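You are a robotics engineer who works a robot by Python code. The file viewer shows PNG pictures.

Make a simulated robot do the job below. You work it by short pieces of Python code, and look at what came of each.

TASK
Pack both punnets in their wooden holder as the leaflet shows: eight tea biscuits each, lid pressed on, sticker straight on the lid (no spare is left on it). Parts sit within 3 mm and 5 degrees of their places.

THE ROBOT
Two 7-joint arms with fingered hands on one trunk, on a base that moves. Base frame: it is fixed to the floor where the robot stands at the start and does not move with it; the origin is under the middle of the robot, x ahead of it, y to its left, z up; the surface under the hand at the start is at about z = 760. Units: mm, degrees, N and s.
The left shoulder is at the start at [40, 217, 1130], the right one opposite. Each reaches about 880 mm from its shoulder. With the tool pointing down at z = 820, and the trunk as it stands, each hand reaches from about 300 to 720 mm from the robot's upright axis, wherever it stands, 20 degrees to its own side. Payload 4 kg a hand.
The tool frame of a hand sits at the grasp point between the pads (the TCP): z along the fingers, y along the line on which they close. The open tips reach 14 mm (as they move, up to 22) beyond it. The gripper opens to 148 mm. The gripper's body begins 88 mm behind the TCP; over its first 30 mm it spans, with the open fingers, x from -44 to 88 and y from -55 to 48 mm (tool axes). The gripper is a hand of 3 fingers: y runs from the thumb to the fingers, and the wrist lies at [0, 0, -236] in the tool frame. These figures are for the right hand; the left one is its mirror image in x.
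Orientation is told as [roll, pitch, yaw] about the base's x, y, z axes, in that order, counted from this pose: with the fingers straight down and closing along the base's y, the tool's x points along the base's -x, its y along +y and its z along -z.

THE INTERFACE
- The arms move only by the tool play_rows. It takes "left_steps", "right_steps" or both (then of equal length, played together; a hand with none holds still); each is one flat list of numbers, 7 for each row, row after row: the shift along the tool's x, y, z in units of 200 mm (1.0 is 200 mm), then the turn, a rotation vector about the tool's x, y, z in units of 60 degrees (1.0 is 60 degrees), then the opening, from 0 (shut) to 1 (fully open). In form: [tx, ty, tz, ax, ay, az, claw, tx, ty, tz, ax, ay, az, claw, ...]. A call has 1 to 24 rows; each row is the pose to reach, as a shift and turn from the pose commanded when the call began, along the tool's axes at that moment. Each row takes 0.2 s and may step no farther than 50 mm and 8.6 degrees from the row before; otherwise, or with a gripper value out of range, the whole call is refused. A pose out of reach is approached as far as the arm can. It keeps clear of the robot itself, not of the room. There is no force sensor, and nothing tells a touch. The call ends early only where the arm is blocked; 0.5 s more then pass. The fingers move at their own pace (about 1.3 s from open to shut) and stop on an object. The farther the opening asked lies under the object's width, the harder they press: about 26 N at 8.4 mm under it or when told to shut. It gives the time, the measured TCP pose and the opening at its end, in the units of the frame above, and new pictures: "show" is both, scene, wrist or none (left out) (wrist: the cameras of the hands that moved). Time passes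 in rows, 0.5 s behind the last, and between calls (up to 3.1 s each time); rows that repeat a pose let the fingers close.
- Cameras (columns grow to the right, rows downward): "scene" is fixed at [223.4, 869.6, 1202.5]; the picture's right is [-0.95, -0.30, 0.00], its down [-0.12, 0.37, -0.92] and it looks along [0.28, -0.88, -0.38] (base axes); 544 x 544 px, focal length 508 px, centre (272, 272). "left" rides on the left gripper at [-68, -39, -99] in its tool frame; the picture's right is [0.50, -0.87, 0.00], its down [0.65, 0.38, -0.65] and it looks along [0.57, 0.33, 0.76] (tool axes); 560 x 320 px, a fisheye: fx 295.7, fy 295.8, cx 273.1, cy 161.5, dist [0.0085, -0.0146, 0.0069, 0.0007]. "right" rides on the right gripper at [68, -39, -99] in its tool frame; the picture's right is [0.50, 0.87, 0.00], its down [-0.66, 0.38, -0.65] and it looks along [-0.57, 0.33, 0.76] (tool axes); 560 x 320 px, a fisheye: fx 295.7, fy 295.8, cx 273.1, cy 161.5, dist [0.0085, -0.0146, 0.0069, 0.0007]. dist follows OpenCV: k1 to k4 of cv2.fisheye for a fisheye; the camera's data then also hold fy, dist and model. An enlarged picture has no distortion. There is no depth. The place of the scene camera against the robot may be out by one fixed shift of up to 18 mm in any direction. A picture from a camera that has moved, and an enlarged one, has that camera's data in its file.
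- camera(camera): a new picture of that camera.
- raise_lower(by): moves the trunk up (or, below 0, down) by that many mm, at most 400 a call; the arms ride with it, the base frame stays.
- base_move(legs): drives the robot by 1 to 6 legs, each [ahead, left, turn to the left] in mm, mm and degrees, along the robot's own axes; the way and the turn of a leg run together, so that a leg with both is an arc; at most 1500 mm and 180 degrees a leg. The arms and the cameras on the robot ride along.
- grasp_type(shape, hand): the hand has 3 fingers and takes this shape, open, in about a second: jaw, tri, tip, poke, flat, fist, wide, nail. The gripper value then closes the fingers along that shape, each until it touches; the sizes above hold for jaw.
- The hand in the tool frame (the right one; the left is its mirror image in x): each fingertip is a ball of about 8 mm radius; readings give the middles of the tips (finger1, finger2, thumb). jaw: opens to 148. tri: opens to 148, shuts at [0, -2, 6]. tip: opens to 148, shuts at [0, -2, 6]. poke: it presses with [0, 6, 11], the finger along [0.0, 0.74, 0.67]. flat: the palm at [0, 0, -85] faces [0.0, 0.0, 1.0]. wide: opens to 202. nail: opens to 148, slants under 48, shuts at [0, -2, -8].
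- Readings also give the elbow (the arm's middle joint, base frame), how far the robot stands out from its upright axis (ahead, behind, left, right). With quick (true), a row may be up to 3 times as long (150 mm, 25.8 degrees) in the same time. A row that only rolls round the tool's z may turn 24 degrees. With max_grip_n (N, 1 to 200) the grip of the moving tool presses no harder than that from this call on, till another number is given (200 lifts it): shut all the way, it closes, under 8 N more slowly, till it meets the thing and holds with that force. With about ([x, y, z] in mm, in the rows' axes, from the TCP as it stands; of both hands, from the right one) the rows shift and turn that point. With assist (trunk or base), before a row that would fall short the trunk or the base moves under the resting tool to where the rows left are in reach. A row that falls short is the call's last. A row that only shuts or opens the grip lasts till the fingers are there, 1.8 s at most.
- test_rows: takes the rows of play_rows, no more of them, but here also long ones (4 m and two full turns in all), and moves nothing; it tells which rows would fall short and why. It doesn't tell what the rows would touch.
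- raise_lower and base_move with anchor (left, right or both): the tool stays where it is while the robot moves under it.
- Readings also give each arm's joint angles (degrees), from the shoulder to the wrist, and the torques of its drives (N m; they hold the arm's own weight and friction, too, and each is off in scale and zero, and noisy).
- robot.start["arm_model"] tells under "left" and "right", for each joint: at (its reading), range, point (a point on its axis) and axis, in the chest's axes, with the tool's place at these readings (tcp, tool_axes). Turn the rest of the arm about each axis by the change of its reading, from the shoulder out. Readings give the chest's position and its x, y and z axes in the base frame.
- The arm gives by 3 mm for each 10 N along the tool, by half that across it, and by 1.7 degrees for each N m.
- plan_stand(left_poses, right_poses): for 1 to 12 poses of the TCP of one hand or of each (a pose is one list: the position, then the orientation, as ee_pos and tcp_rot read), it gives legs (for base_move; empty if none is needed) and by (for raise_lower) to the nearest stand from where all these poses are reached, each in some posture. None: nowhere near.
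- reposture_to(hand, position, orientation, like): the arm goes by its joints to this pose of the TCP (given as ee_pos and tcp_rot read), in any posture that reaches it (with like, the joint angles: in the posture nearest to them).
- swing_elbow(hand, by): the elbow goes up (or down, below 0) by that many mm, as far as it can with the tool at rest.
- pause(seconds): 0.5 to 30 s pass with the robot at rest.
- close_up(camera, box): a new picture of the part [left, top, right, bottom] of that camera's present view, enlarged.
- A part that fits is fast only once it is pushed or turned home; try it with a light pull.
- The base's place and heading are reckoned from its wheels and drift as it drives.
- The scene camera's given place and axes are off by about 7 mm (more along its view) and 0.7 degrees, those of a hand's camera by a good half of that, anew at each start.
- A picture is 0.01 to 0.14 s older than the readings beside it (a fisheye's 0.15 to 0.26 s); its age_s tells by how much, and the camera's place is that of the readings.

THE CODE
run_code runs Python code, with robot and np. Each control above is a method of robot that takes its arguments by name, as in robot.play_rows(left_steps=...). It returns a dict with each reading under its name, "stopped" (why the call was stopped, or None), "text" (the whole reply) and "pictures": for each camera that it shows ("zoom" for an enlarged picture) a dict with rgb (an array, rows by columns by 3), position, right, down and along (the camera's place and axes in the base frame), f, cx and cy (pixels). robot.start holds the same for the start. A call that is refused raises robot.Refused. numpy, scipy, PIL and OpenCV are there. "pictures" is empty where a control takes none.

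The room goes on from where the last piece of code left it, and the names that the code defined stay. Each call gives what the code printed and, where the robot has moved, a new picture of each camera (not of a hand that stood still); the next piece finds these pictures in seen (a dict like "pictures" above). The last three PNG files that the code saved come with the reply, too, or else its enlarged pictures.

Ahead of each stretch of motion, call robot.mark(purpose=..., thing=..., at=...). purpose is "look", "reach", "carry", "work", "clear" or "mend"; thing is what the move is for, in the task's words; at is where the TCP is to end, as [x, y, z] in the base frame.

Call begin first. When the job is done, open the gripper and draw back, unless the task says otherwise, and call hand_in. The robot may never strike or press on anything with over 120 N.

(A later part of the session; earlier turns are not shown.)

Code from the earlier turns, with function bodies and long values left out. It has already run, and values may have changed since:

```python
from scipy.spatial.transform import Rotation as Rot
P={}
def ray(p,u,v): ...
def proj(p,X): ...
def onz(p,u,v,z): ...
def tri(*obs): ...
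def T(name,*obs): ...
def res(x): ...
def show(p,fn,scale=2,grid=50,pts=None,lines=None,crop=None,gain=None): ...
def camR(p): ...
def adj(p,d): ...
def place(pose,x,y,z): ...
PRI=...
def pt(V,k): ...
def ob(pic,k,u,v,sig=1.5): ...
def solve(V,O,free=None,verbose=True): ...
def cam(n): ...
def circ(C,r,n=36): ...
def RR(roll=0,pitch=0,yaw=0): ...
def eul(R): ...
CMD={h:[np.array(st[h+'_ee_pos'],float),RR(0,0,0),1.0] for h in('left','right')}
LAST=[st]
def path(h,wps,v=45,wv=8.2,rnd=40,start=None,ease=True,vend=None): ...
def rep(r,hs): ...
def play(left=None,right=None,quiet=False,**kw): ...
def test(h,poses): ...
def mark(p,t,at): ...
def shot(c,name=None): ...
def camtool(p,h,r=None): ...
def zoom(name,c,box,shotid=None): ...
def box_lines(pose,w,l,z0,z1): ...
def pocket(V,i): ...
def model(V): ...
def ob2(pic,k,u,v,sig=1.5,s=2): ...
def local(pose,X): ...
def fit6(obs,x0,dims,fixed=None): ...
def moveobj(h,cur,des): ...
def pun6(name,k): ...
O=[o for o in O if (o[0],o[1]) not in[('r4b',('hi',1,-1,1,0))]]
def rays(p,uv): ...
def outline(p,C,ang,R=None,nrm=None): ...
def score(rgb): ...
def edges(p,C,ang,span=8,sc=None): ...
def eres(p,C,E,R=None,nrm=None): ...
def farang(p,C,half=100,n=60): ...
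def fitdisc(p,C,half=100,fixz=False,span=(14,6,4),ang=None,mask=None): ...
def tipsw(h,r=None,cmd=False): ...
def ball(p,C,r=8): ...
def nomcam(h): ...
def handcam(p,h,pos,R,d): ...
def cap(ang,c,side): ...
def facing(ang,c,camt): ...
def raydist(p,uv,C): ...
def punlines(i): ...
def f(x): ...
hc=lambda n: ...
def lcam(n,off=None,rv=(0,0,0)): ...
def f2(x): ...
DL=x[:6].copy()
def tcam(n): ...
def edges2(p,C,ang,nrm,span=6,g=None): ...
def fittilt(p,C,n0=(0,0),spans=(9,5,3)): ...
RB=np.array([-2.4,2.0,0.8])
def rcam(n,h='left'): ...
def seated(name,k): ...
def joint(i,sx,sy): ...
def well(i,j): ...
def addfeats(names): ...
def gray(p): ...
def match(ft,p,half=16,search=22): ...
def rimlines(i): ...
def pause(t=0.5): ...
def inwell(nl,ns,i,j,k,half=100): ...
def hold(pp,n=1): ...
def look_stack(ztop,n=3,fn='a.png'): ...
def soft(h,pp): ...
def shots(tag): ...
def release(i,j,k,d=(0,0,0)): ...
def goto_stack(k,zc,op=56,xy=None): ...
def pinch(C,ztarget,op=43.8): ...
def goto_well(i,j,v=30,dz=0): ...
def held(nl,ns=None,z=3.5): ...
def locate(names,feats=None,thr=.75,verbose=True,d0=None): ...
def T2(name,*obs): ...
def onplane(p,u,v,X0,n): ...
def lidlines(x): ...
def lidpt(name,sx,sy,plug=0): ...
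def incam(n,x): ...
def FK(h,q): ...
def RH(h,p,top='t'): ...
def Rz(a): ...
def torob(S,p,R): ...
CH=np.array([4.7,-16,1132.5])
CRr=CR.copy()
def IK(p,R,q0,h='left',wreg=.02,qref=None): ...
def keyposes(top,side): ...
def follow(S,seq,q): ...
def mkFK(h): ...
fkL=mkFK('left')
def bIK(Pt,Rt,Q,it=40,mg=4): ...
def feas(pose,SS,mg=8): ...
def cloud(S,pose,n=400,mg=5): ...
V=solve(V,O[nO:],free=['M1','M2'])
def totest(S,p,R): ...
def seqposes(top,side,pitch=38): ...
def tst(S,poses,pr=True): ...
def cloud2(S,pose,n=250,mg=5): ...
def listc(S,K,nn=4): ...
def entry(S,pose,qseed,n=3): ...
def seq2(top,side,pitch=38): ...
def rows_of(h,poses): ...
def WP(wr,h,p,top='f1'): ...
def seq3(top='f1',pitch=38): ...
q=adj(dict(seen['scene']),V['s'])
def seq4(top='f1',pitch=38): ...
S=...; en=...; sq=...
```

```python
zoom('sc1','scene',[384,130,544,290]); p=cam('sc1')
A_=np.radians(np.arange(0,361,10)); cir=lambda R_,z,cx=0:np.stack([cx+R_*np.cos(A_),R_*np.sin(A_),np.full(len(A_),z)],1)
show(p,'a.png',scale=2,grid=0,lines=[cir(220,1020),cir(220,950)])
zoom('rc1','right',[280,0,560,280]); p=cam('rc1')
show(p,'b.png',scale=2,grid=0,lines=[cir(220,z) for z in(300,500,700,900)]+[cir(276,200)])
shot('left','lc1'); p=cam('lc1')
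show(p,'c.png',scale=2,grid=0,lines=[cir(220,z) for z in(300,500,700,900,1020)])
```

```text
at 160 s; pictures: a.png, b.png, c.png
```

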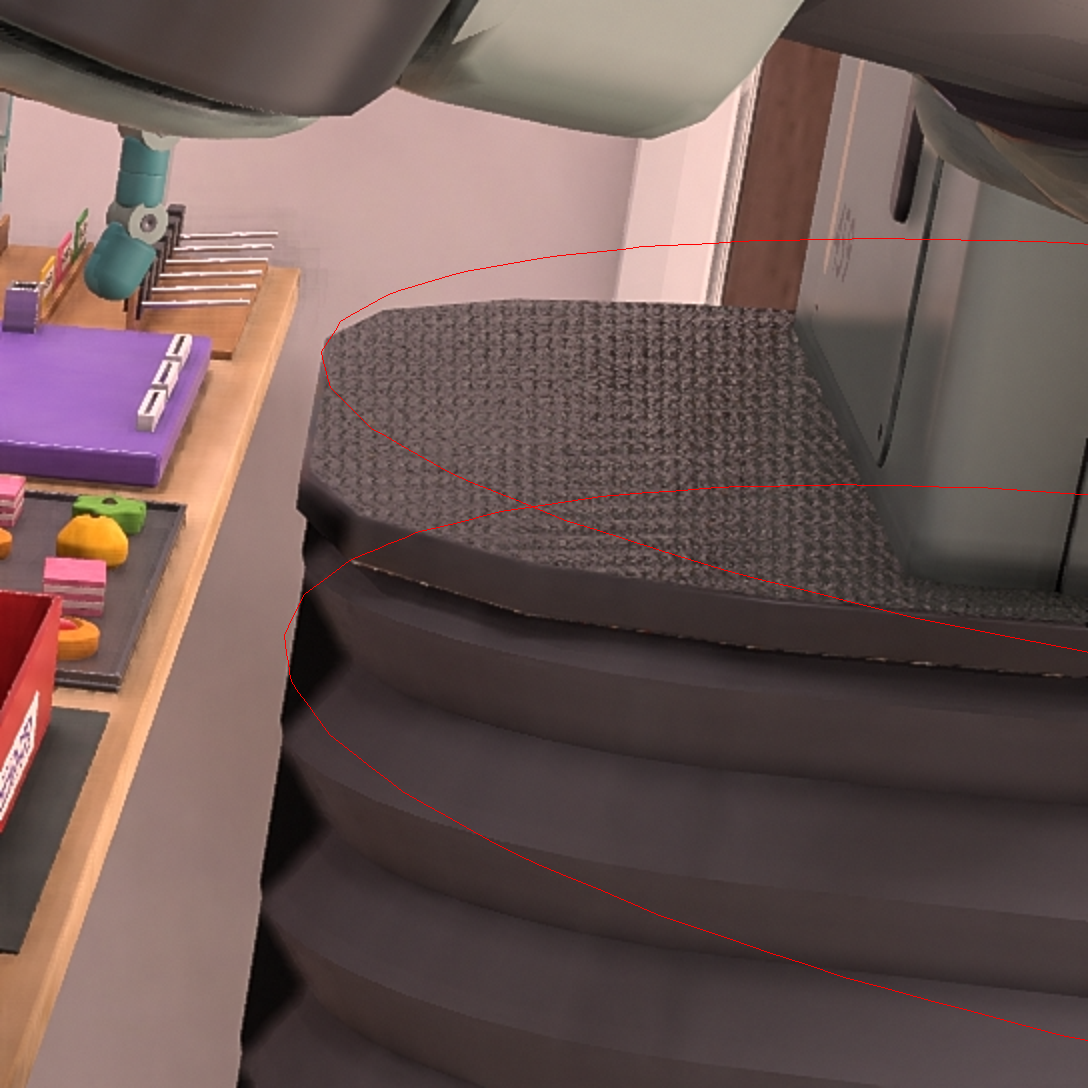

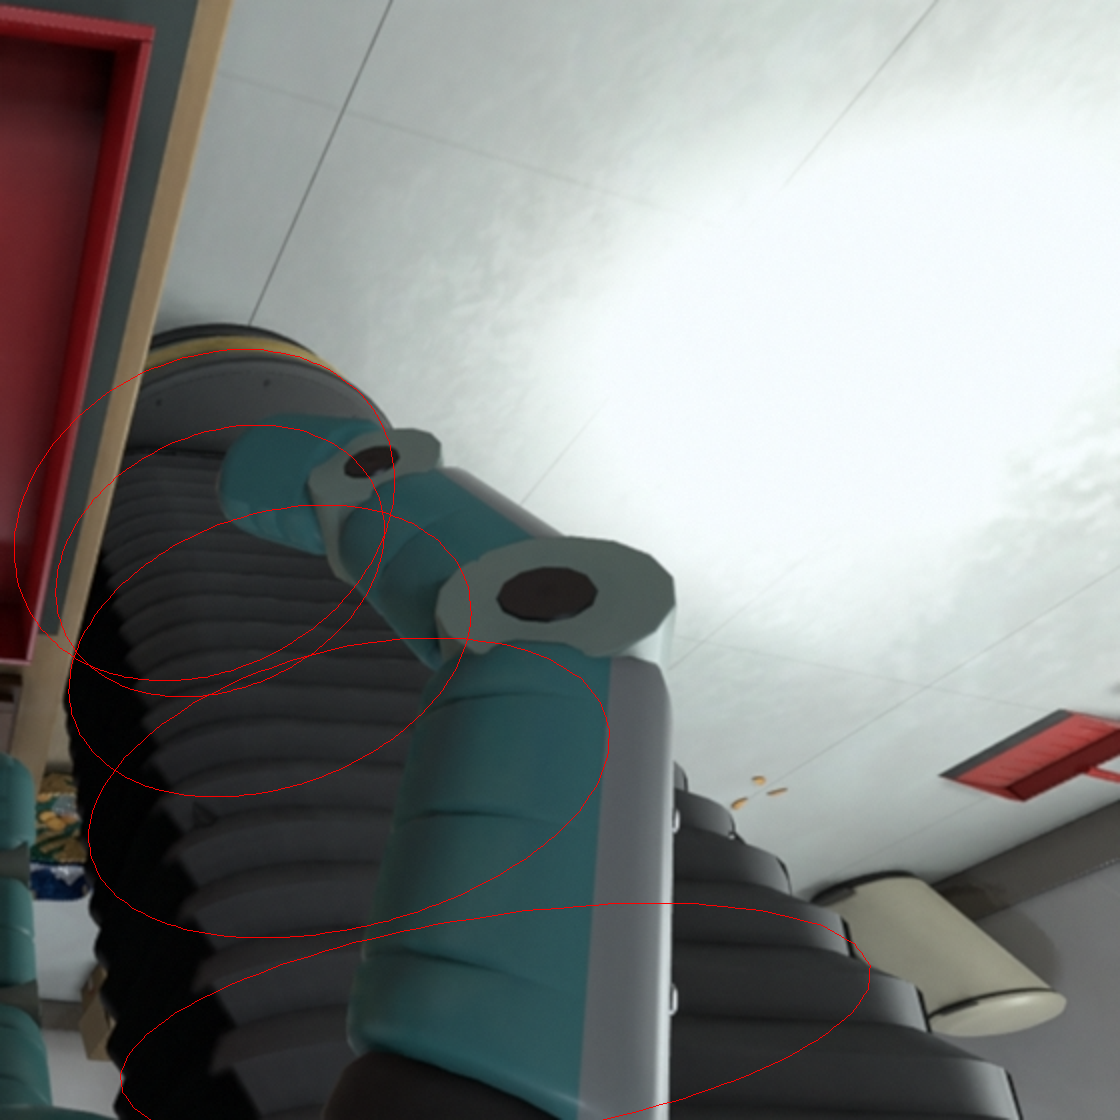

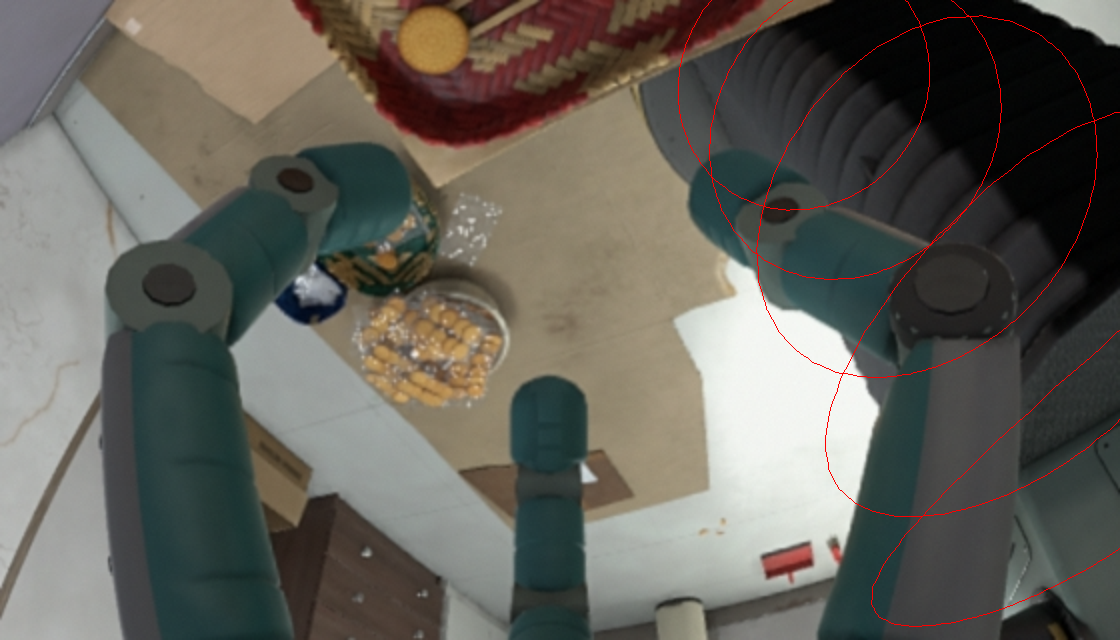

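```python
p=cam('sc1')
for z in(1000,1010):
    print(z,[np.round(onz(p,u/2,v/2,z)[:2]) for u,v in[(790,310),(520,298),(385,310),(325,345),(310,470),(370,520),(530,562),(800,600),(1080,622)]])
def seq5(top='f1',pitch=38,ex=15):
    mid=([500,200,900],RH(-135,28,top))
    return [([650,385,830],RH(-90,0,top)),([643.4+ex,337,816.5],RH(-95,0,top)),([630,340,880],RH(-95,8,top)),mid,([368,8,825],RH(-181,pitch,top)),([362,8,820],RH(-181,70,top)),mid,([715,375,835],RH(-88,0,top)),([723+ex,330,816.5],RH(-88,0,top)),([700,335,880],RH(-95,8,top)),mid,([365,-140-ex,825],RH(-181,pitch,top)),([360,-140,820],RH(-181,70,top))]
for S in [(22,200,-45,0),(22,220,-45,0),(22,240,-45,0),(22,230,-40,0),(22,220,-50,0),(22,220,-45,-40),(22,220,-40,-40),(22,220,-40,-70)]:
    sq=seq5(); en=entry(S,sq[0],[75,80,-110,80,-10,85,85],n=5); r=tst(S,en+sq,pr=False)
    if r: print(S,r['text'].split('\n')[0][:200])
```

```text
1000 [array([  98., -198.]), array([ 170., -189.]), array([ 206., -158.]), array([ 220., -105.]), array([219.,  35.]), array([204.,  76.]), array([172., 100.]), array([120., 110.]), array([ 68., 108.])]
1010 [array([ 104., -145.]), array([ 172., -136.]), array([ 206., -107.]), array([220., -57.]), array([218.,  76.]), array([205., 115.]), array([174., 138.]), array([125., 148.]), array([ 75., 145.])]
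(22, 200, -45, 0) left hand would fall short: row 12, 13 (row 12: the arm is stretched; short by 17.0 mm and 4.0 degrees; another posture of the arm reaches the last pose; with assist the robot looks for a place from w
(22, 220, -45, 0) left hand would fall short: row 13 (row 13: the arm is stretched; short by 19.0 mm and 0.0 degrees; another posture of the arm reaches the last pose; with assist the robot looks for a place from which
(22, 240, -45, 0) every row is in reach
(22, 230, -40, 0) left hand would fall short: row 13, 16 (row 13: the arm is stretched; short by 32.0 mm and 0.0 degrees; another posture of the arm reaches the last pose; with assist the robot looks for a place from w
(22, 220, -50, 0) left hand would fall short: row 13 (row 13: the arm is stretched; short by 18.0 mm and 0.0 degrees; another posture of the arm reaches the last pose; with assist the robot looks for a place from which
(22, 220, -45, -40) every row is in reach
(22, 220, -40, -40) every row is in reach
(22, 220, -40, -70) every row is in reach
at 160 s; pictures: scene
```

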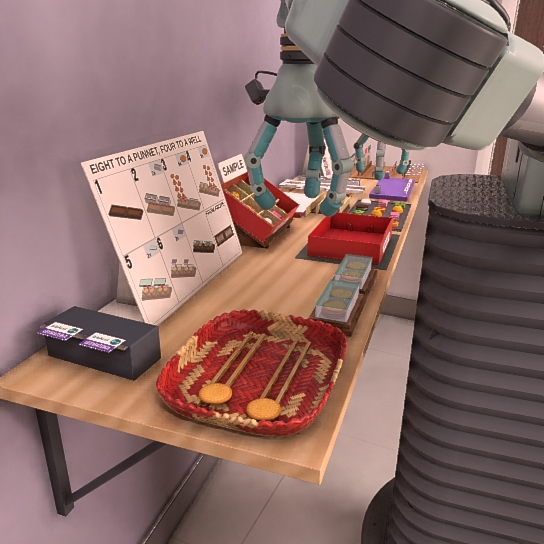

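```python
mark('reach','sticker 1 on the dispenser',[644,337,817])
old=LAST[0]
r=robot.base_move(legs=[[-63.2,237.8,-44.6]]); LAST[0]=r
print(r['text'])
```

```text
t: 162.2
left_ee_pos: [479.9, 170.0, 1049.1]
left_tcp_rot: [-0.1, -0.1, -45.2]
left_width: 65.7
left_shape: jaw
left_fingertips: [[-35.4, 19.8, 6.4], [34.6, 19.8, 5.6], [-0.1, -41.0, 6.5]]
left_joint angles: [106.6, 57.6, -78.4, 124.7, -116.7, 133.1, -68.9]
left_joint torques: [15.96, -2.03, 4.14, -0.98, 0.14, 0.15, 0.01]
left_elbow: [565.6, 428.9, 1197.7]
right_ee_pos: [2.6, -291.7, 959.6]
right_tcp_rot: [0.1, 0.0, 20.6]
right_width: 92.8
right_shape: jaw
right_fingertips: [[46.2, 27.6, 5.6], [-46.5, 27.2, 6.0], [-0.4, -52.5, 7.1]]
right_joint angles: [114.9, 79.7, -104.6, 125.0, -120.4, 117.5, 30.7]
right_joint torques: [6.31, -5.25, 7.35, -0.94, -0.08, 0.08, 0.04]
right_elbow: [-272.7, -261.6, 1162.9]
trunk travel left (down, up): [-299.0, 206.0]
robot x, y, heading: [32.7, 231.2, -44.4]
stands out: [460.0, 276.0, 575.0, 642.0]
chest position: [34.2, 231.7, 1132.1]
chest axes: [[0.7153, -0.6988, -0.0037], [0.6988, 0.7153, 0.0015], [0.0016, -0.0037, 1.0]]
at 162 s; pictures: scene, right, left
```

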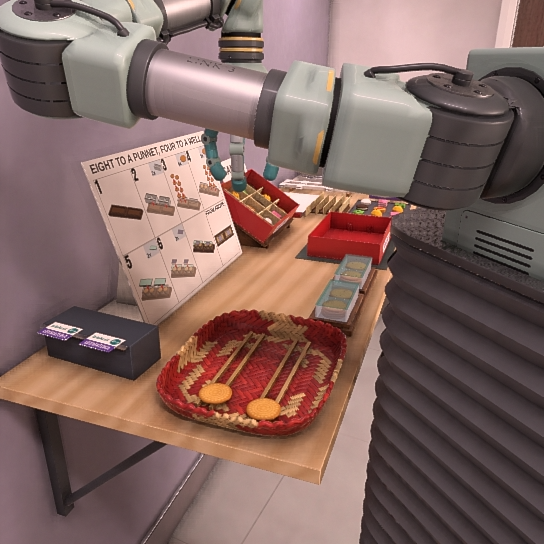

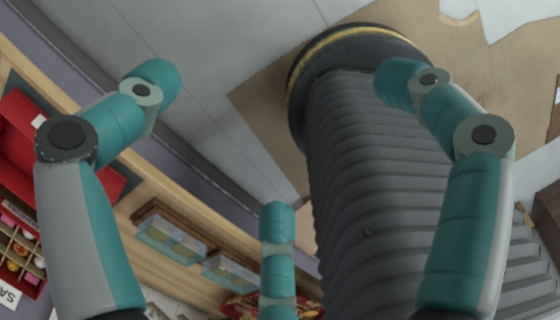

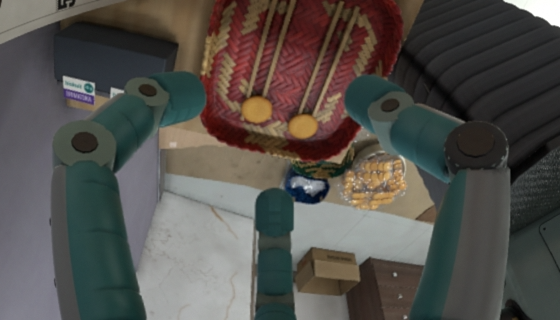

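```python
r=pause(0.5); rep(r,[]); print(r['left_ee_pos'],r['left_tcp_rot'],r['robot x, y, heading'])
CMD['left']=[np.array(r['left_ee_pos'],float),RR(0,0,r['left_tcp_rot'][2]),CMD['left'][2]]
CMD['right']=[np.array(r['right_ee_pos'],float),RR(0,0,r['right_tcp_rot'][2]),CMD['right'][2]]
def stklines(x,z=819.3): return box_lines(x,V['stk'][0],V['stk'][1],z,z)[:1]
BLK=[np.array([757.05,234.79,818.8]),np.array([591.27,248.7,818.8]),np.array([596.95,316.53,818.8]),np.array([763.6,301.85,818.8])]
zoom('lb1','left',[45,10,195,130]); show(cam('lb1'),'a.png',scale=2,grid=0,lines=stklines(V['s1'])+stklines(V['s2'])+[BLK+BLK[:1]])
zoom('sb1','scene',[195,115,290,210]); p=cam('sb1')
tips=np.array(r['left_fingertips']); Cs_=[CMD['left'][0]+CMD['left'][1]@t for t in tips]
show(p,'b.png',scale=2,grid=0,lines=[ball(p,C,8.6) for C in Cs_])
zoom('rb1','right',[125,190,275,305]); show(cam('rb1'),'c.png',scale=2,grid=0,lines=lidlines(V['M1'])[:1]+lidlines(V['M2'])[:1]+model(V)[-4:])
```

```text
[480.1, 171.0, 1049.5] [-0.2, -0.1, -45.2] [32.7, 231.3, -44.4]
at 163 s; pictures: scene, a.png, b.png, c.png
```

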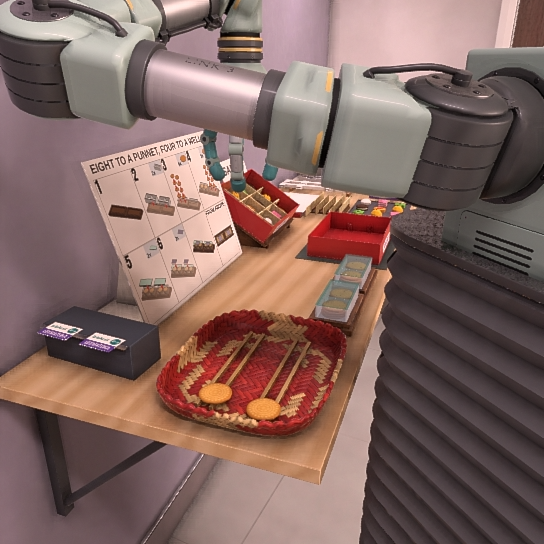

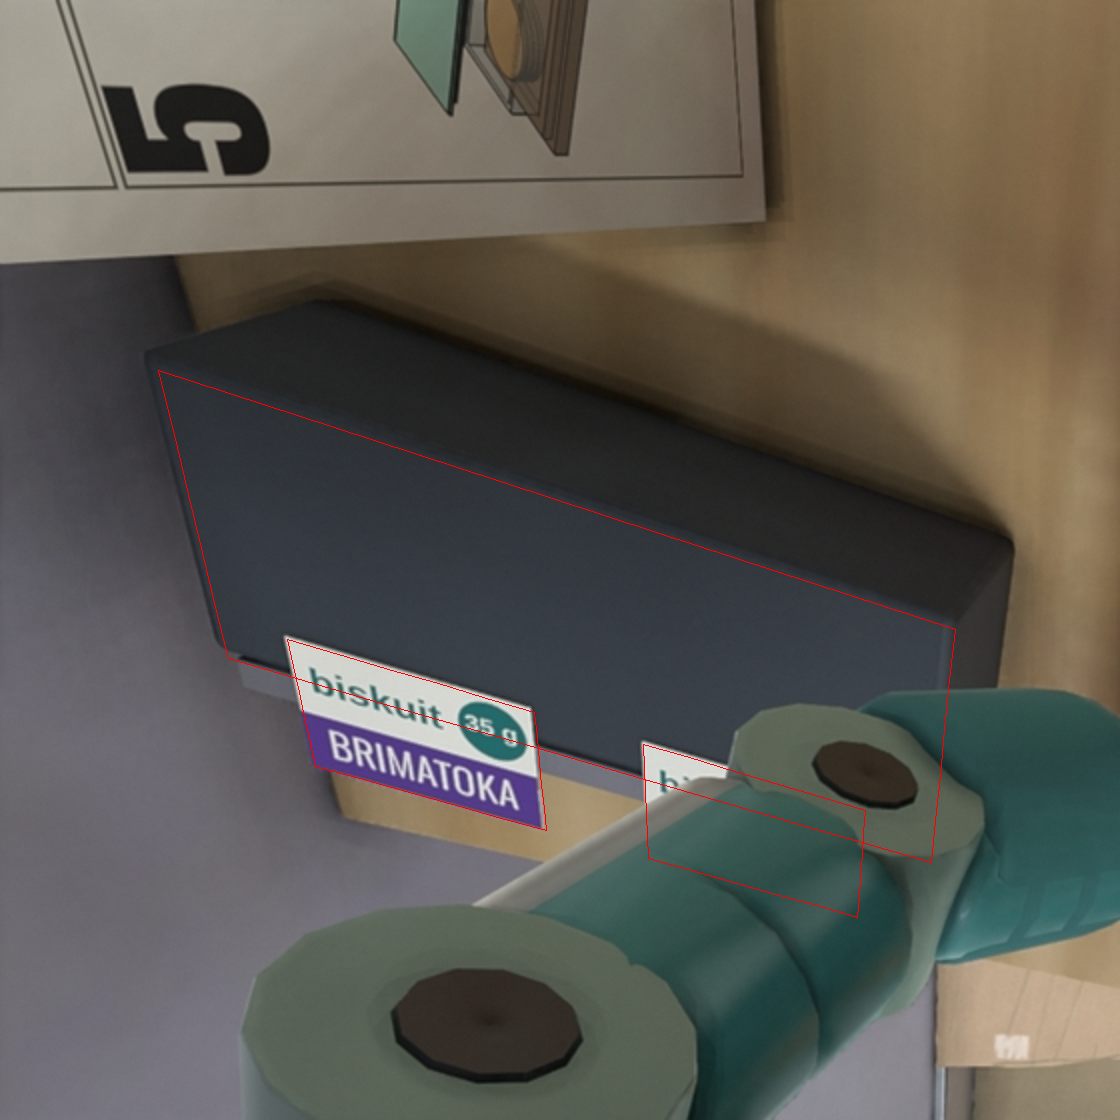

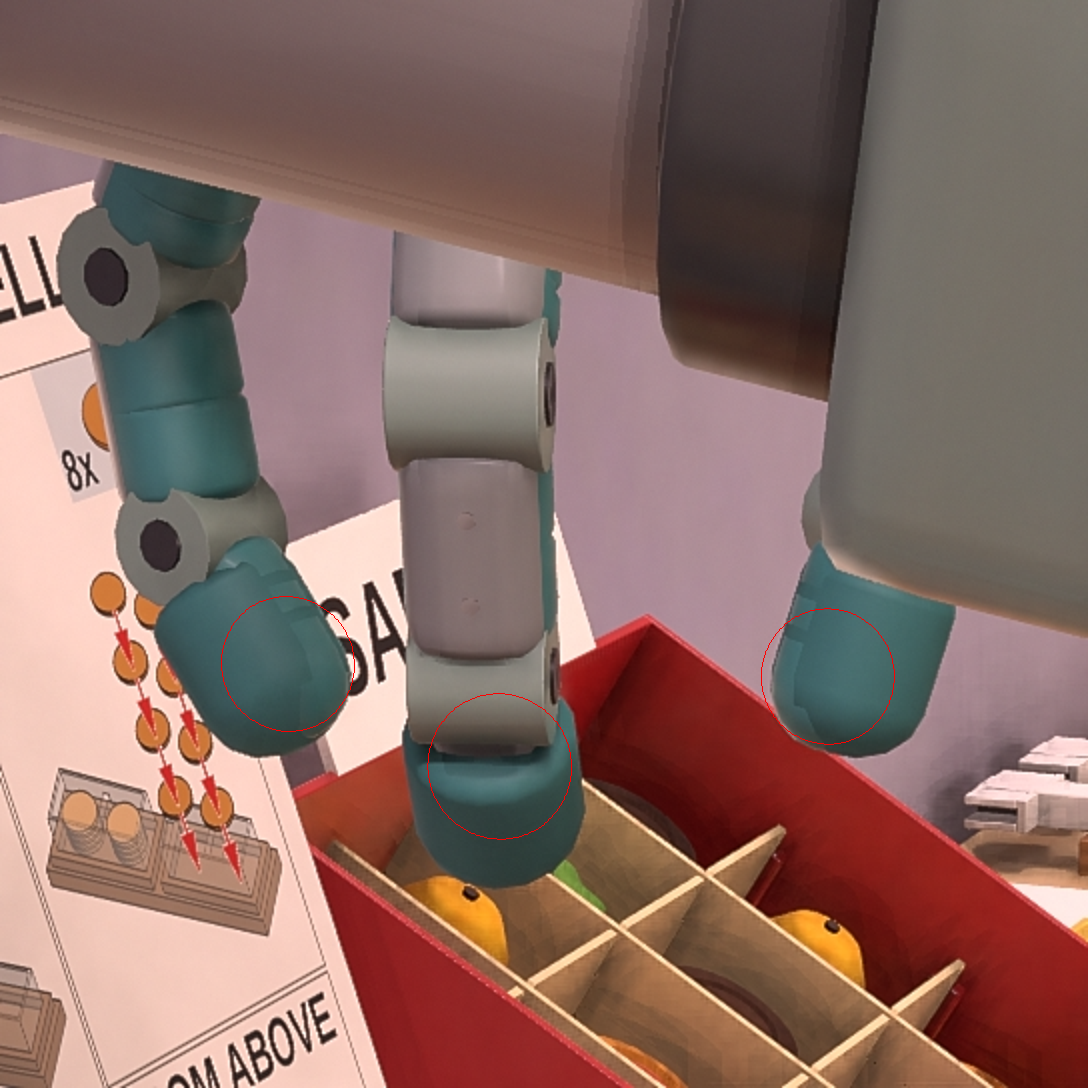

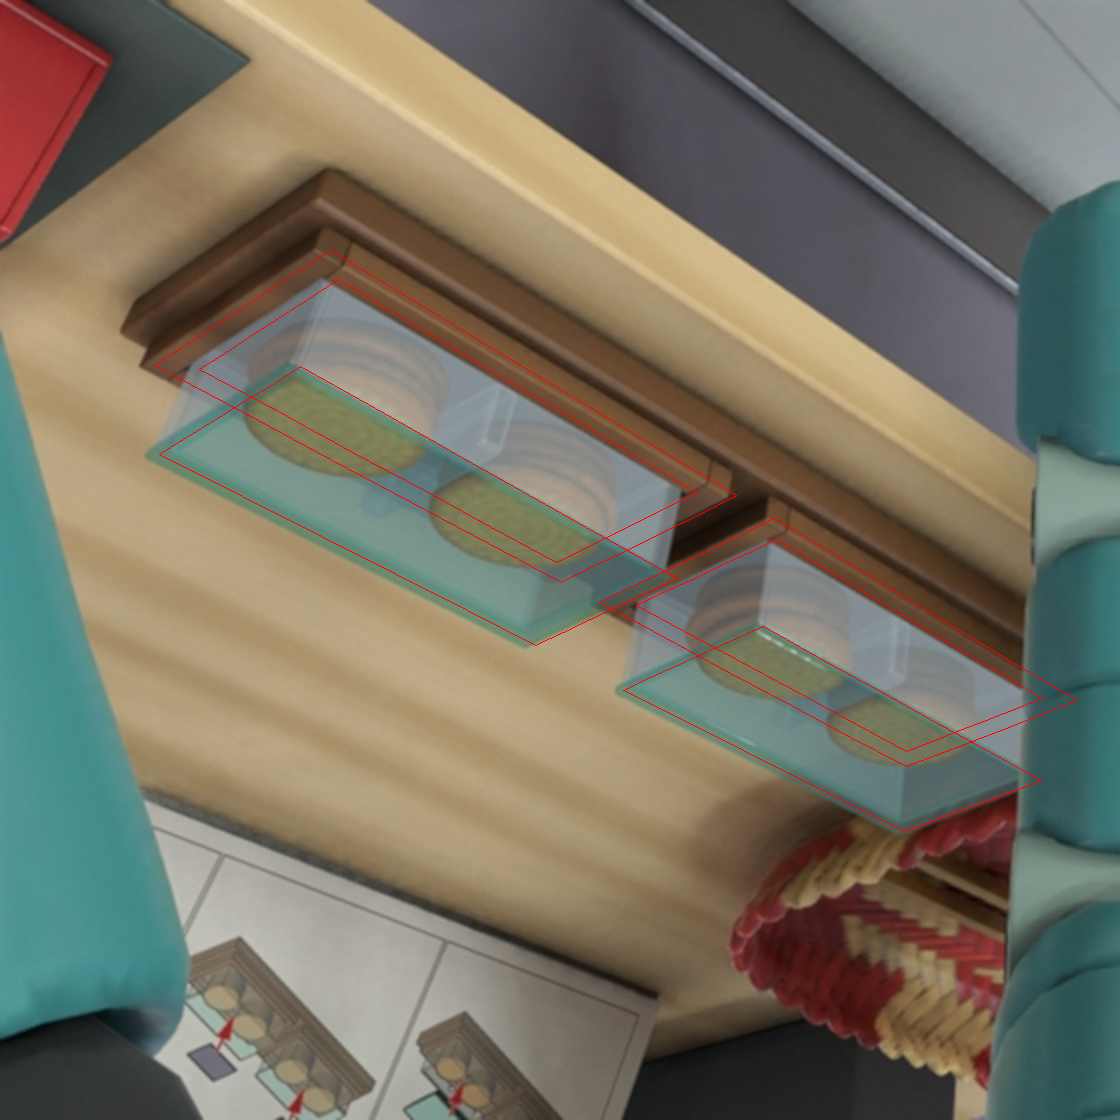

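```python
r=LAST[0]; CHW=np.array(r['chest position']); CRW=np.array(r['chest axes']).T; qL=np.array(r['left_joint angles'])
def FKW(Q):
    p,R,ps,ax=fkL(np.atleast_2d(Q)); return p@CRW.T+CHW,CRW@R,ps@CRW.T+CHW
def IKW(p,R,q0,mg=5):
    pc=CRW.T@(np.array(p)-CHW); Q,e,ps=bIK((CRr@pc+CH)[None],(CRr@CRW.T@R)[None],np.array([q0],float),it=80,mg=mg); return Q[0],e[0]
print(FKW(qL)[0],r['left_ee_pos'])
hs=-90+V['s1'][2]
Rs1=RH(hs,0,'f1'); 
# ball centres (tool z=6) 6.5 mm inside the free edge
grip1=place(V['s1'],0,17.65-6.5+6,816.5); pre1=grip1-Rs1[:,2]*26; print(grip1,pre1)
q1,e=IKW(pre1-Rs1[:,2]*25+[0,0,10],Rs1,[75,80,-110,80,-10,85,85]); print(q1,e)
Q=np.array([qL+(q1-qL)*s for s in np.linspace(0,1,11)]); p_,R_,ps=FKW(Q)
for i in range(11): print(np.round(p_[i]),'z',np.round(R_[i][:,2],2),'cam',np.round(p_[i]+R_[i]@[-68,-39,-99]),'wr',np.round(ps[i,5]),'elb',np.round(ps[i,3]), round(np.degrees(Rot.from_matrix(R_[max(i-1,0)].T@R_[i]).magnitude())))
```

```text
[[ 486.71  185.07 1045.24]] [480.1, 171.0, 1049.5]
[644.   336.46 816.5 ] [646.36 362.35 816.5 ]
[  50.46   79.74 -122.51   57.5     2.46  117.69   50.52] 2.366934212284998e-13
[ 487.  185. 1045.] z [-0.01 -0.01 -1.  ] cam [ 507.  111. 1145.] wr [ 488.  188. 1281.] elb [ 576.  438. 1193.] 0
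[ 465.  208. 1014.] z [-0.32  0.13 -0.94] cam [ 535.  131. 1085.] wr [ 541.  179. 1235.] elb [ 578.  447. 1168.] 27
[446. 225. 997.] z [-0.61  0.19 -0.77] cam [ 551.  162. 1027.] wr [ 589.  181. 1179.] elb [ 578.  458. 1144.] 27
[435. 233. 989.] z [-0.83  0.15 -0.54] cam [557. 201. 977.] wr [ 631.  197. 1116.] elb [ 575.  471. 1122.] 27
[438. 235. 983.] z [-0.96  0.03 -0.28] cam [555. 243. 937.] wr [ 663.  228. 1050.] elb [ 570.  485. 1103.] 27
[454. 234. 973.] z [-0.99 -0.16 -0.05] cam [550. 285. 909.] wr [686. 272. 986.] elb [ 563.  501. 1087.] 26
[483. 237. 955.] z [-0.92 -0.38  0.11] cam [546. 326. 890.] wr [699. 328. 928.] elb [ 554.  518. 1073.] 26
[522. 251. 927.] z [-0.77 -0.61  0.2 ] cam [548. 364. 878.] wr [702. 395. 880.] elb [ 545.  535. 1063.] 25
[565. 279. 892.] z [-0.56 -0.8   0.2 ] cam [556. 403. 870.] wr [697. 468. 846.] elb [ 534.  553. 1056.] 24
[609. 325. 856.] z [-0.33 -0.94  0.12] cam [571. 445. 866.] wr [686. 545. 828.] elb [ 523.  570. 1053.] 22
[649. 387. 827.] z [-0.09 -1.   -0.  ] cam [590. 492. 866.] wr [670. 622. 827.] elb [ 511.  587. 1054.] 20
at 163 s; pictures: none, as the robot has not moved
```

```python
N=40; ss=np.linspace(0,1,N+1); Q=qL+(q1-qL)*ss[:,None]; p_,R_,ps=FKW(Q)
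far_=pre1-Rs1[:,2]*25+[0,0,10]
dp0=CMD['left'][0]-p_[0]; dR0=Rot.from_matrix(CMD['left'][1]@R_[0].T).as_rotvec(); dR1=Rot.from_matrix(Rs1@R_[-1].T).as_rotvec()
wps=[]
for s,pp_,RR_ in list(zip(ss,p_,R_))[1:]:
    lift=np.array([0,0,14*np.sin(np.pi*s**3)])
    wps.append((pp_+dp0*(1-s)+(far_-p_[-1])*s+lift,Rot.from_rotvec(dR0*(1-s)+dR1*s).as_matrix()@RR_,66+(22-66)*s))
wps[-1]=(far_+[0,-6,0],Rs1,22)
wps+=[(pre1,Rs1,22)]
pp=soft('left',path('left',wps,v=40,wv=8.3,rnd=20))
print(len(pp)); print(np.round([q[0] for q in pp[-14:]]))
t_=test('left',pp[1::2]+pp[-1:])
```

```text
34
[[498. 237. 955.]
 [512. 243. 946.]
 [526. 250. 936.]
 [541. 259. 925.]
 [557. 271. 912.]
 [574. 285. 899.]
 [590. 302. 884.]
 [607. 322. 868.]
 [624. 345. 852.]
 [640. 371. 835.]
 [648. 374. 823.]
 [647. 364. 817.]
 [646. 362. 816.]
 [646. 362. 816.]]
every row is in reach
left fingertips at the last pose, as now bent (base frame): [[644.0, 356.0, 857.0], [679.0, 352.0, 795.0], [609.0, 359.0, 795.0]]
at 163 s; pictures: scene
```

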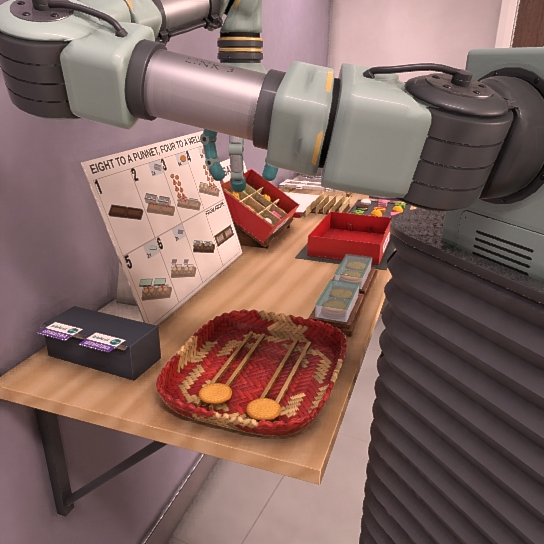

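```python
mark('reach','sticker 1 on the dispenser',pre1)
play(left=pp[:20],quiet=True,max_grip_n=20)
play(left=hold(pp[20:],1))
zoom('lb2','left',[150,60,400,260]); show(cam('lb2'),'a.png',scale=2,grid=0,lines=stklines(V['s1'])+stklines(V['s2']))
zoom('sb2x','scene',[30,280,165,400]); p=cam('sb2x')
r=LAST[0]; tips=np.array(r['left_fingertips']); Cs_=[CMD['left'][0]+CMD['left'][1]@t for t in tips]
show(p,'b.png',scale=2,grid=0,lines=[ball(p,C,8.6) for C in Cs_])
```

```text
left t 171.0 pos [644.5, 361.7, 815.4] err [-1.86 -0.65 -1.1 ] rot [90.6, -59.9, 174.4] w 20.5 tips [[-16.8, 9.4, 6.1], [15.7, 8.8, 6.0], [0.2, -19.2, 5.8]] q [36.4, 77.3, -104.3, 55.3, 0.9, 114.9, 53.8] elb [496.5, 571.6, 1035.8]
at 171 s; pictures: scene, left, a.png, b.png
```

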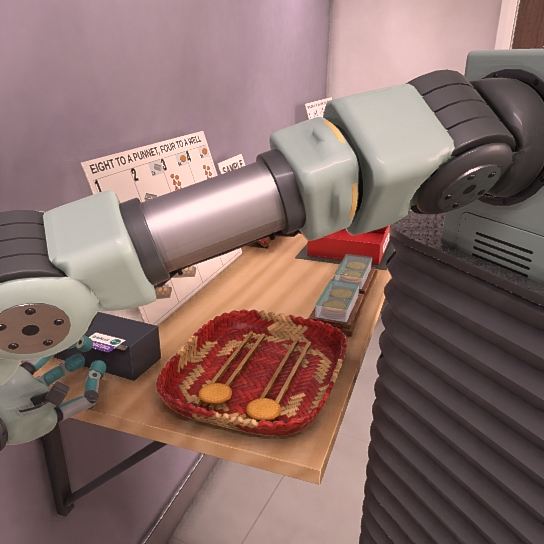

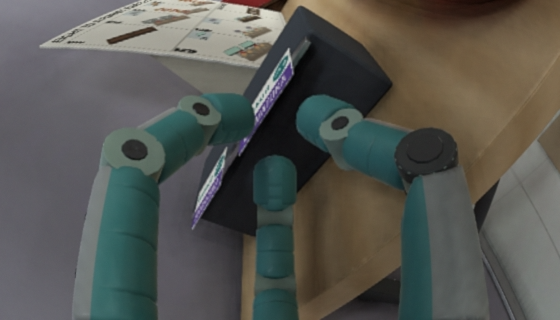

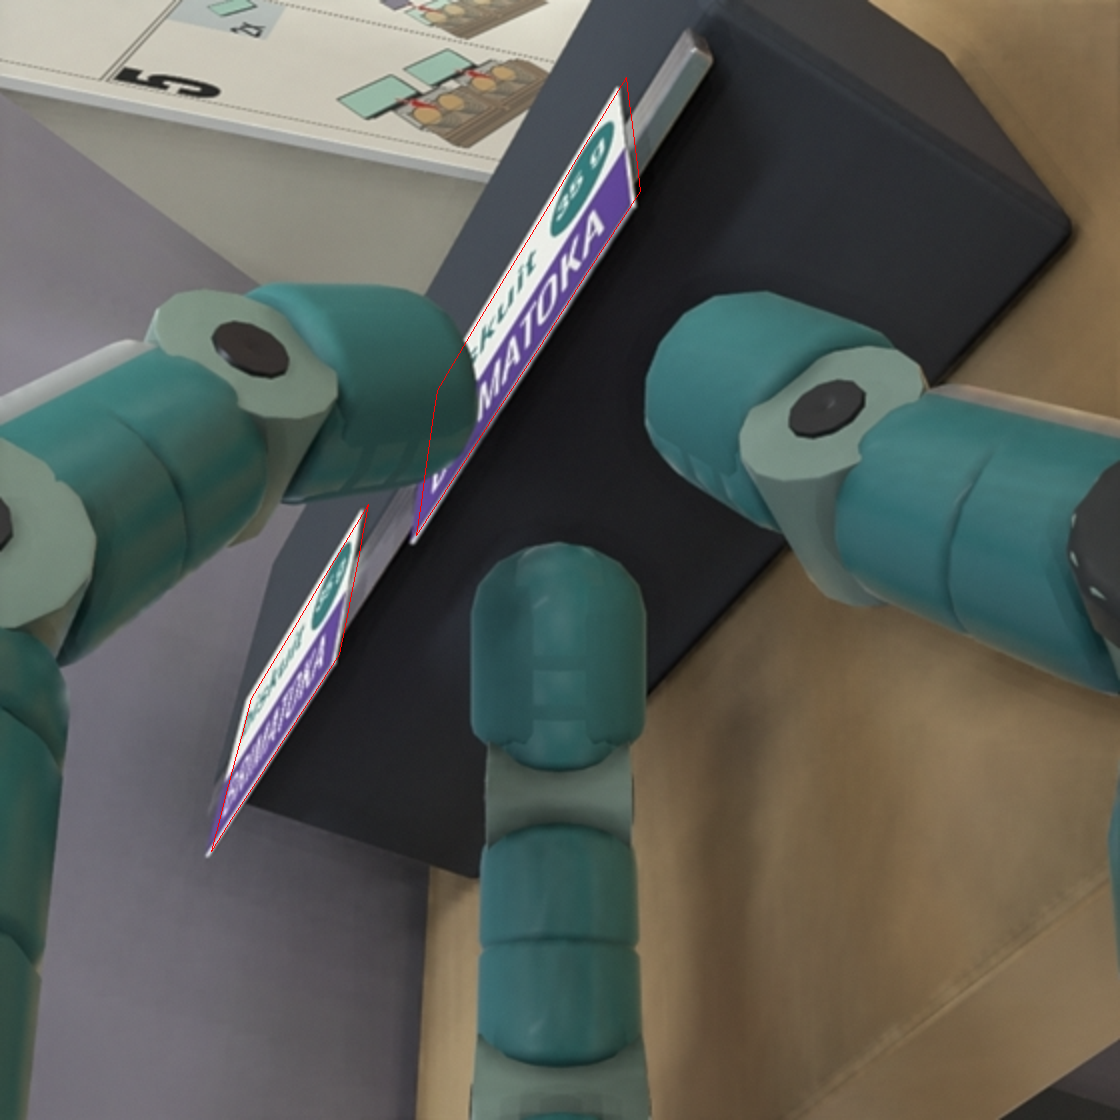

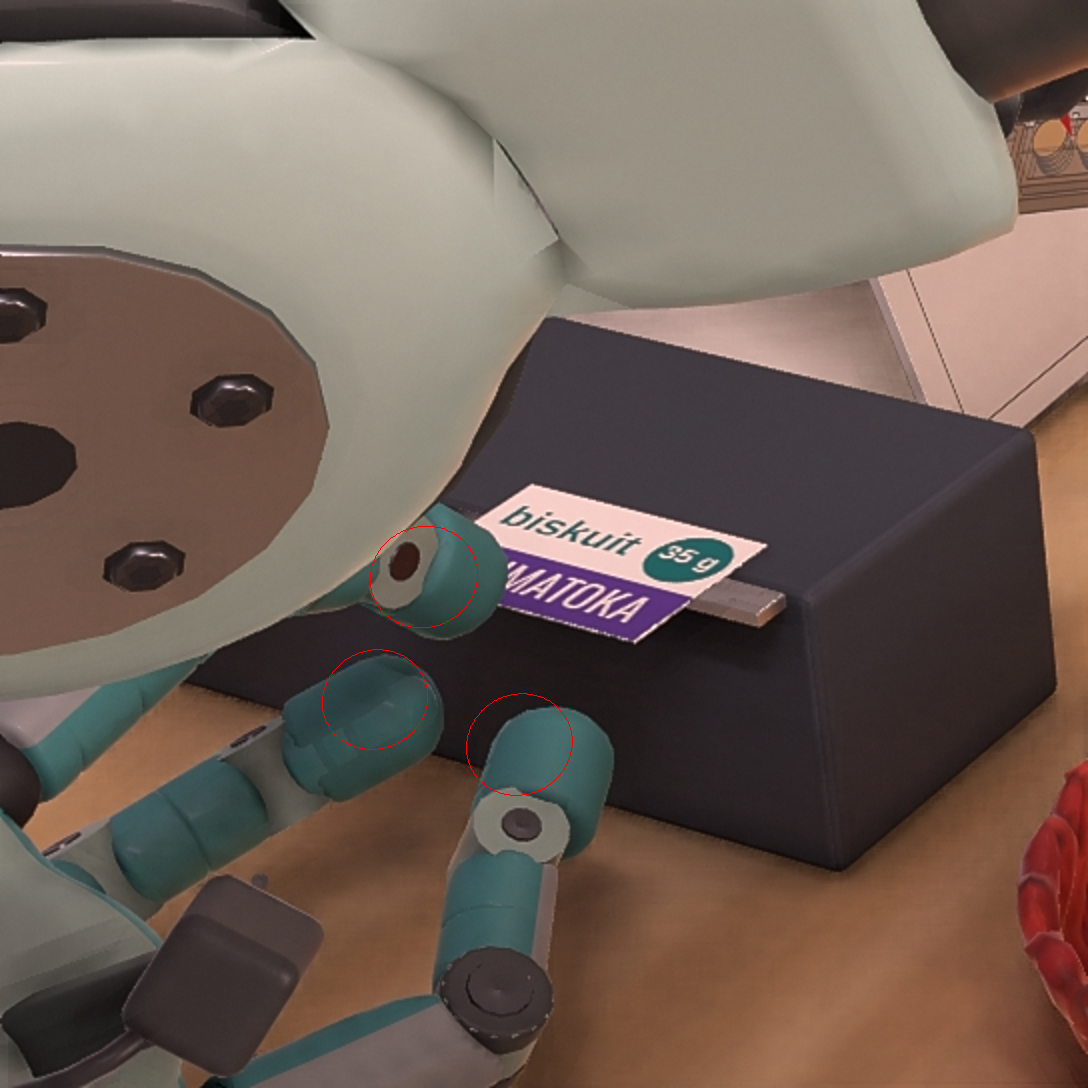

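```python
zoom('lb2a','left',[225,50,310,160]); show(cam('lb2a'),'a.png',scale=2,grid=0)
zoom('lb2b','left',[175,140,260,240]); show(cam('lb2b'),'b.png',scale=2,grid=0)
print(DL,RB)
```

```text
[-1.85 -0.86  3.02 -0.15  0.45  0.16] [-2.4  2.   0.8]
at 171 s; pictures: a.png, b.png
```

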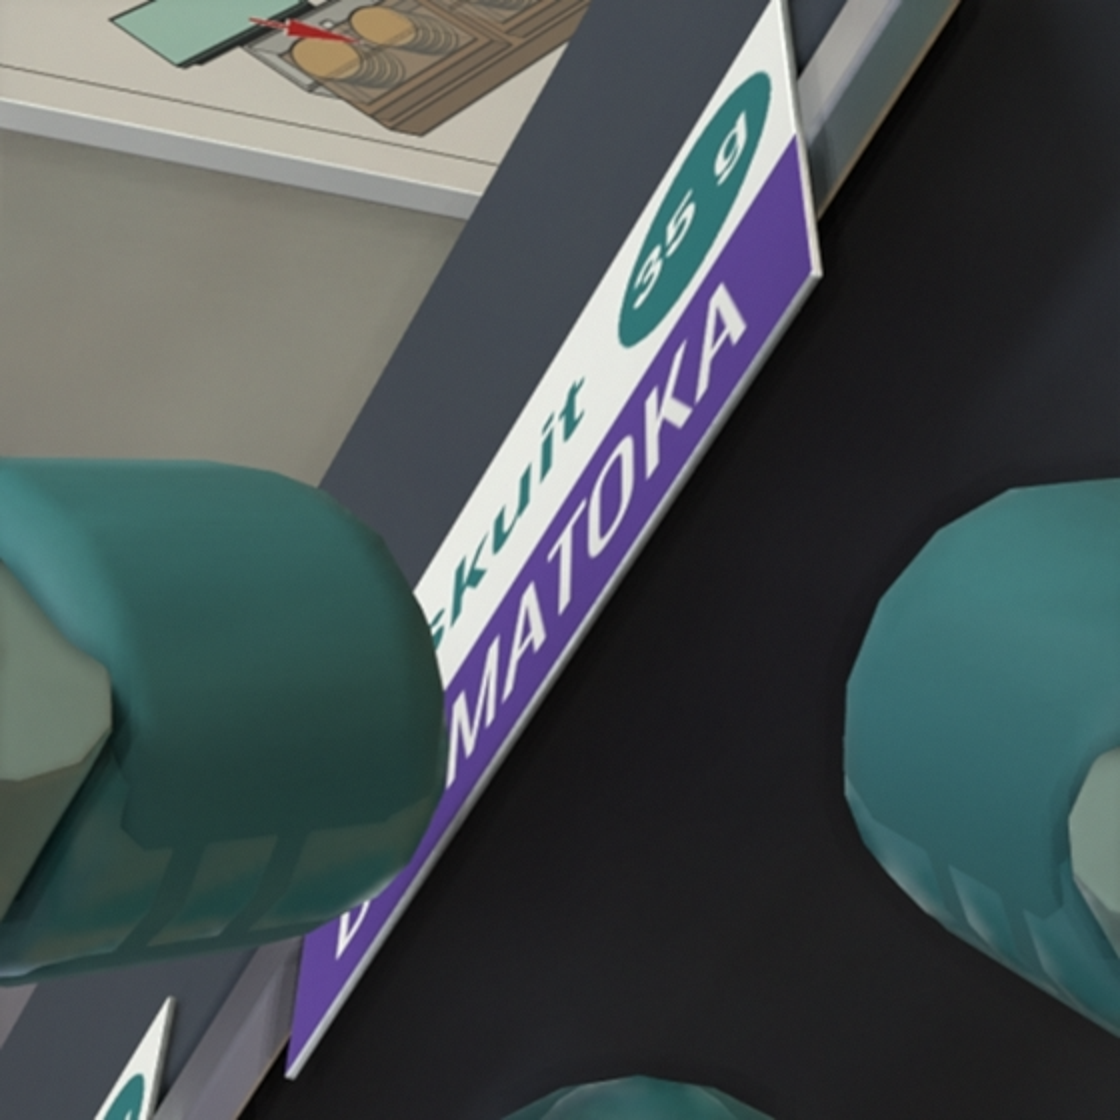

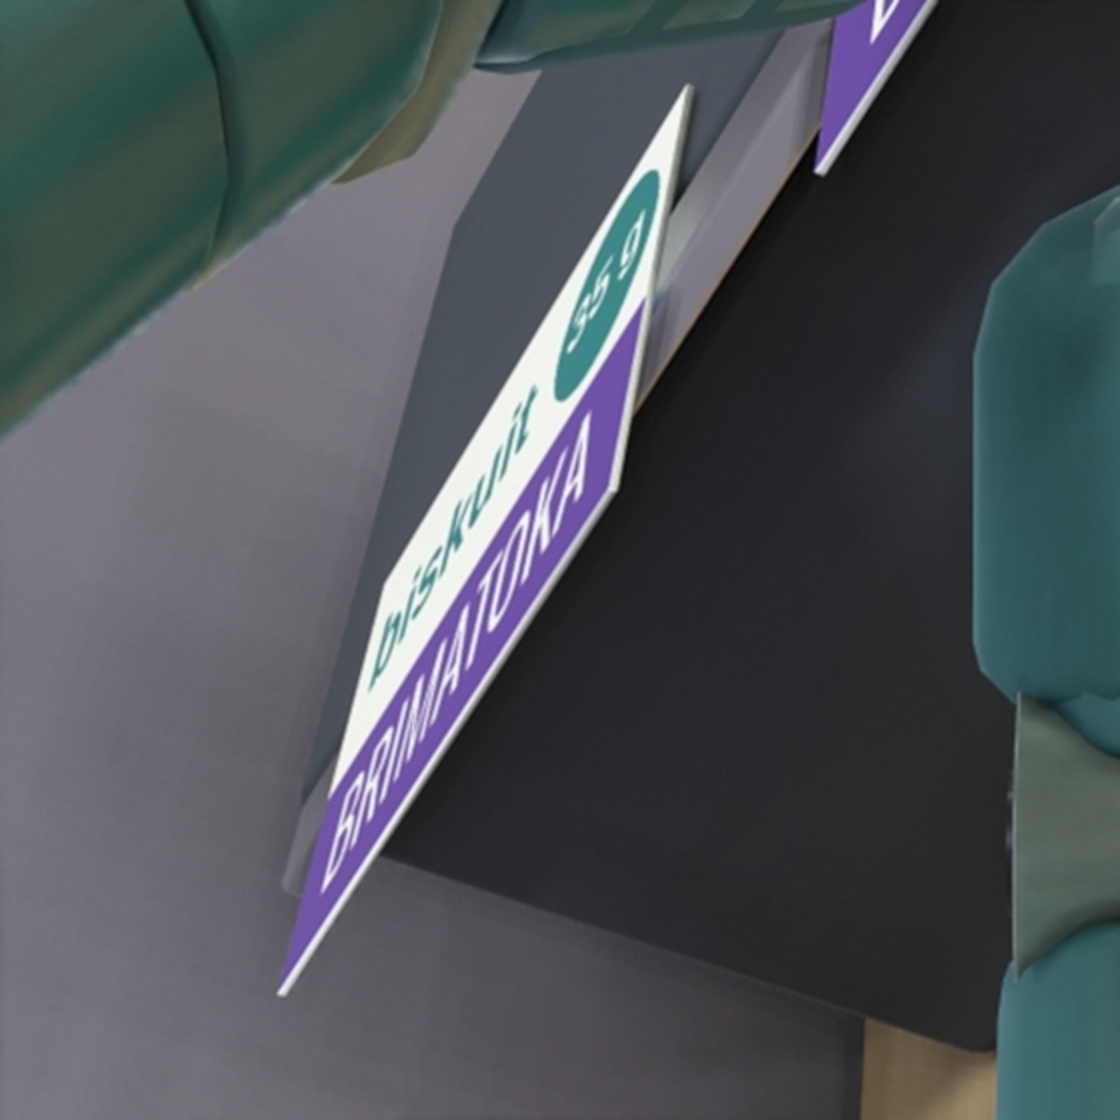

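```python
nO=len(O)
for n,k,u,v,sg in [('lb2',('stk','s1',-1,-1),619,86,1),('lb2a',('stk','s1',-1,1),813,272,1.5),('lb2a',('stk','s1',1,1),285,1075,1.5),('lb2b',('stk','s2',-1,-1),688,83,1.5),('lb2b',('stk','s2',-1,1),610,486,1.5),('lb2b',('stk','s2',1,1),277,994,1.5),('lb2b',('stk','s2',1,-1),385,581,2),
  ('sk2',('stk','s1',1,-1),435,404,2),('sk2',('stk','s1',-1,-1),924,527,2),('sk2',('stk','s1',-1,1),650,728,2),('sk2',('stk','s1',1,1),146,593,2),('sk2',('stk','s2',-1,-1),210,344,2),
  ('sk1',('stk','s2',1,-1),205,401,1),('sk1',('stk','s2',-1,1),283,545,1),('sk1',('stk','s2',1,1),58,485,1),
  ('lb1',('stk','s2',1,-1),284,636,1),('lb1',('stk','s2',-1,-1),533,709,1),('lb1',('stk','s2',-1,1),545,828,1),('lb1',('stk','s2',1,1),312,765,1),('lb1',('stk','s1',1,-1),641,742,1)]:
    ob2(n,k,u,v,sig=sg)
shs=['n_'+P['lb2']['shot'],'n_'+P['lb1']['shot']]
for s_ in shs: PRI[s_]=(np.zeros(6),np.array([3,3,3,.4,.4,.4]))
PRI['stk']=(np.array([54,36,59.67]),np.array([2,2,.3]))
V=solve(V,O[nO:],free=shs+['stk','s1','s2'])
def handpose(n,h='left',d=None):
    p=cam(n); d=DL if d is None else d; c,M=nomcam(h); M2=M@Rot.from_rotvec(np.radians(d[3:6])).as_matrix()
    R=camR(p)@M2.T; return p['position']-R@(c+M@d[:3]),R
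hp,hR=handpose('lb2'); print('hand',hp,'-CMD',hp-CMD['left'][0],'rot err',np.degrees(Rot.from_matrix(hR@CMD['left'][1].T).as_rotvec()))
p=cam('sb2x'); Cs_=[hp+hR@t for t in tips]; show(p,'b.png',scale=2,grid=0,lines=[ball(p,C,8.3) for C in Cs_])
p=cam('lb2'); show(p,'a.png',scale=2,grid=0,lines=[ball(p,C,8.3) for C in Cs_]+stklines(V['s1'],V['z0'][0]+V['stk'][2]))
```

```text
cost 3.5108957598105714 20
stk [54.   35.84 59.66] +- [0.25 0.23 0.29]
s1 [642.55 319.55  -5.18] +- [0.4  0.48 0.31]
s2 [721.94 312.46  -5.17] +- [0.48 0.5  0.27]
n_tl171.0 [ 0.36 -1.13 -0.18 -0.11  0.22 -0.09] +- [0.57 0.71 0.85 0.22 0.19 0.16]
n_tl162.7 [-1.06 -0.33  0.82 -0.12  0.12  0.03] +- [1.93 2.11 2.36 0.31 0.27 0.28]
hand [643.41 362.05 814.34] -CMD [-2.95 -0.31 -2.16] rot err [-0.59  0.03  0.26]
at 171 s; pictures: b.png, a.png
```

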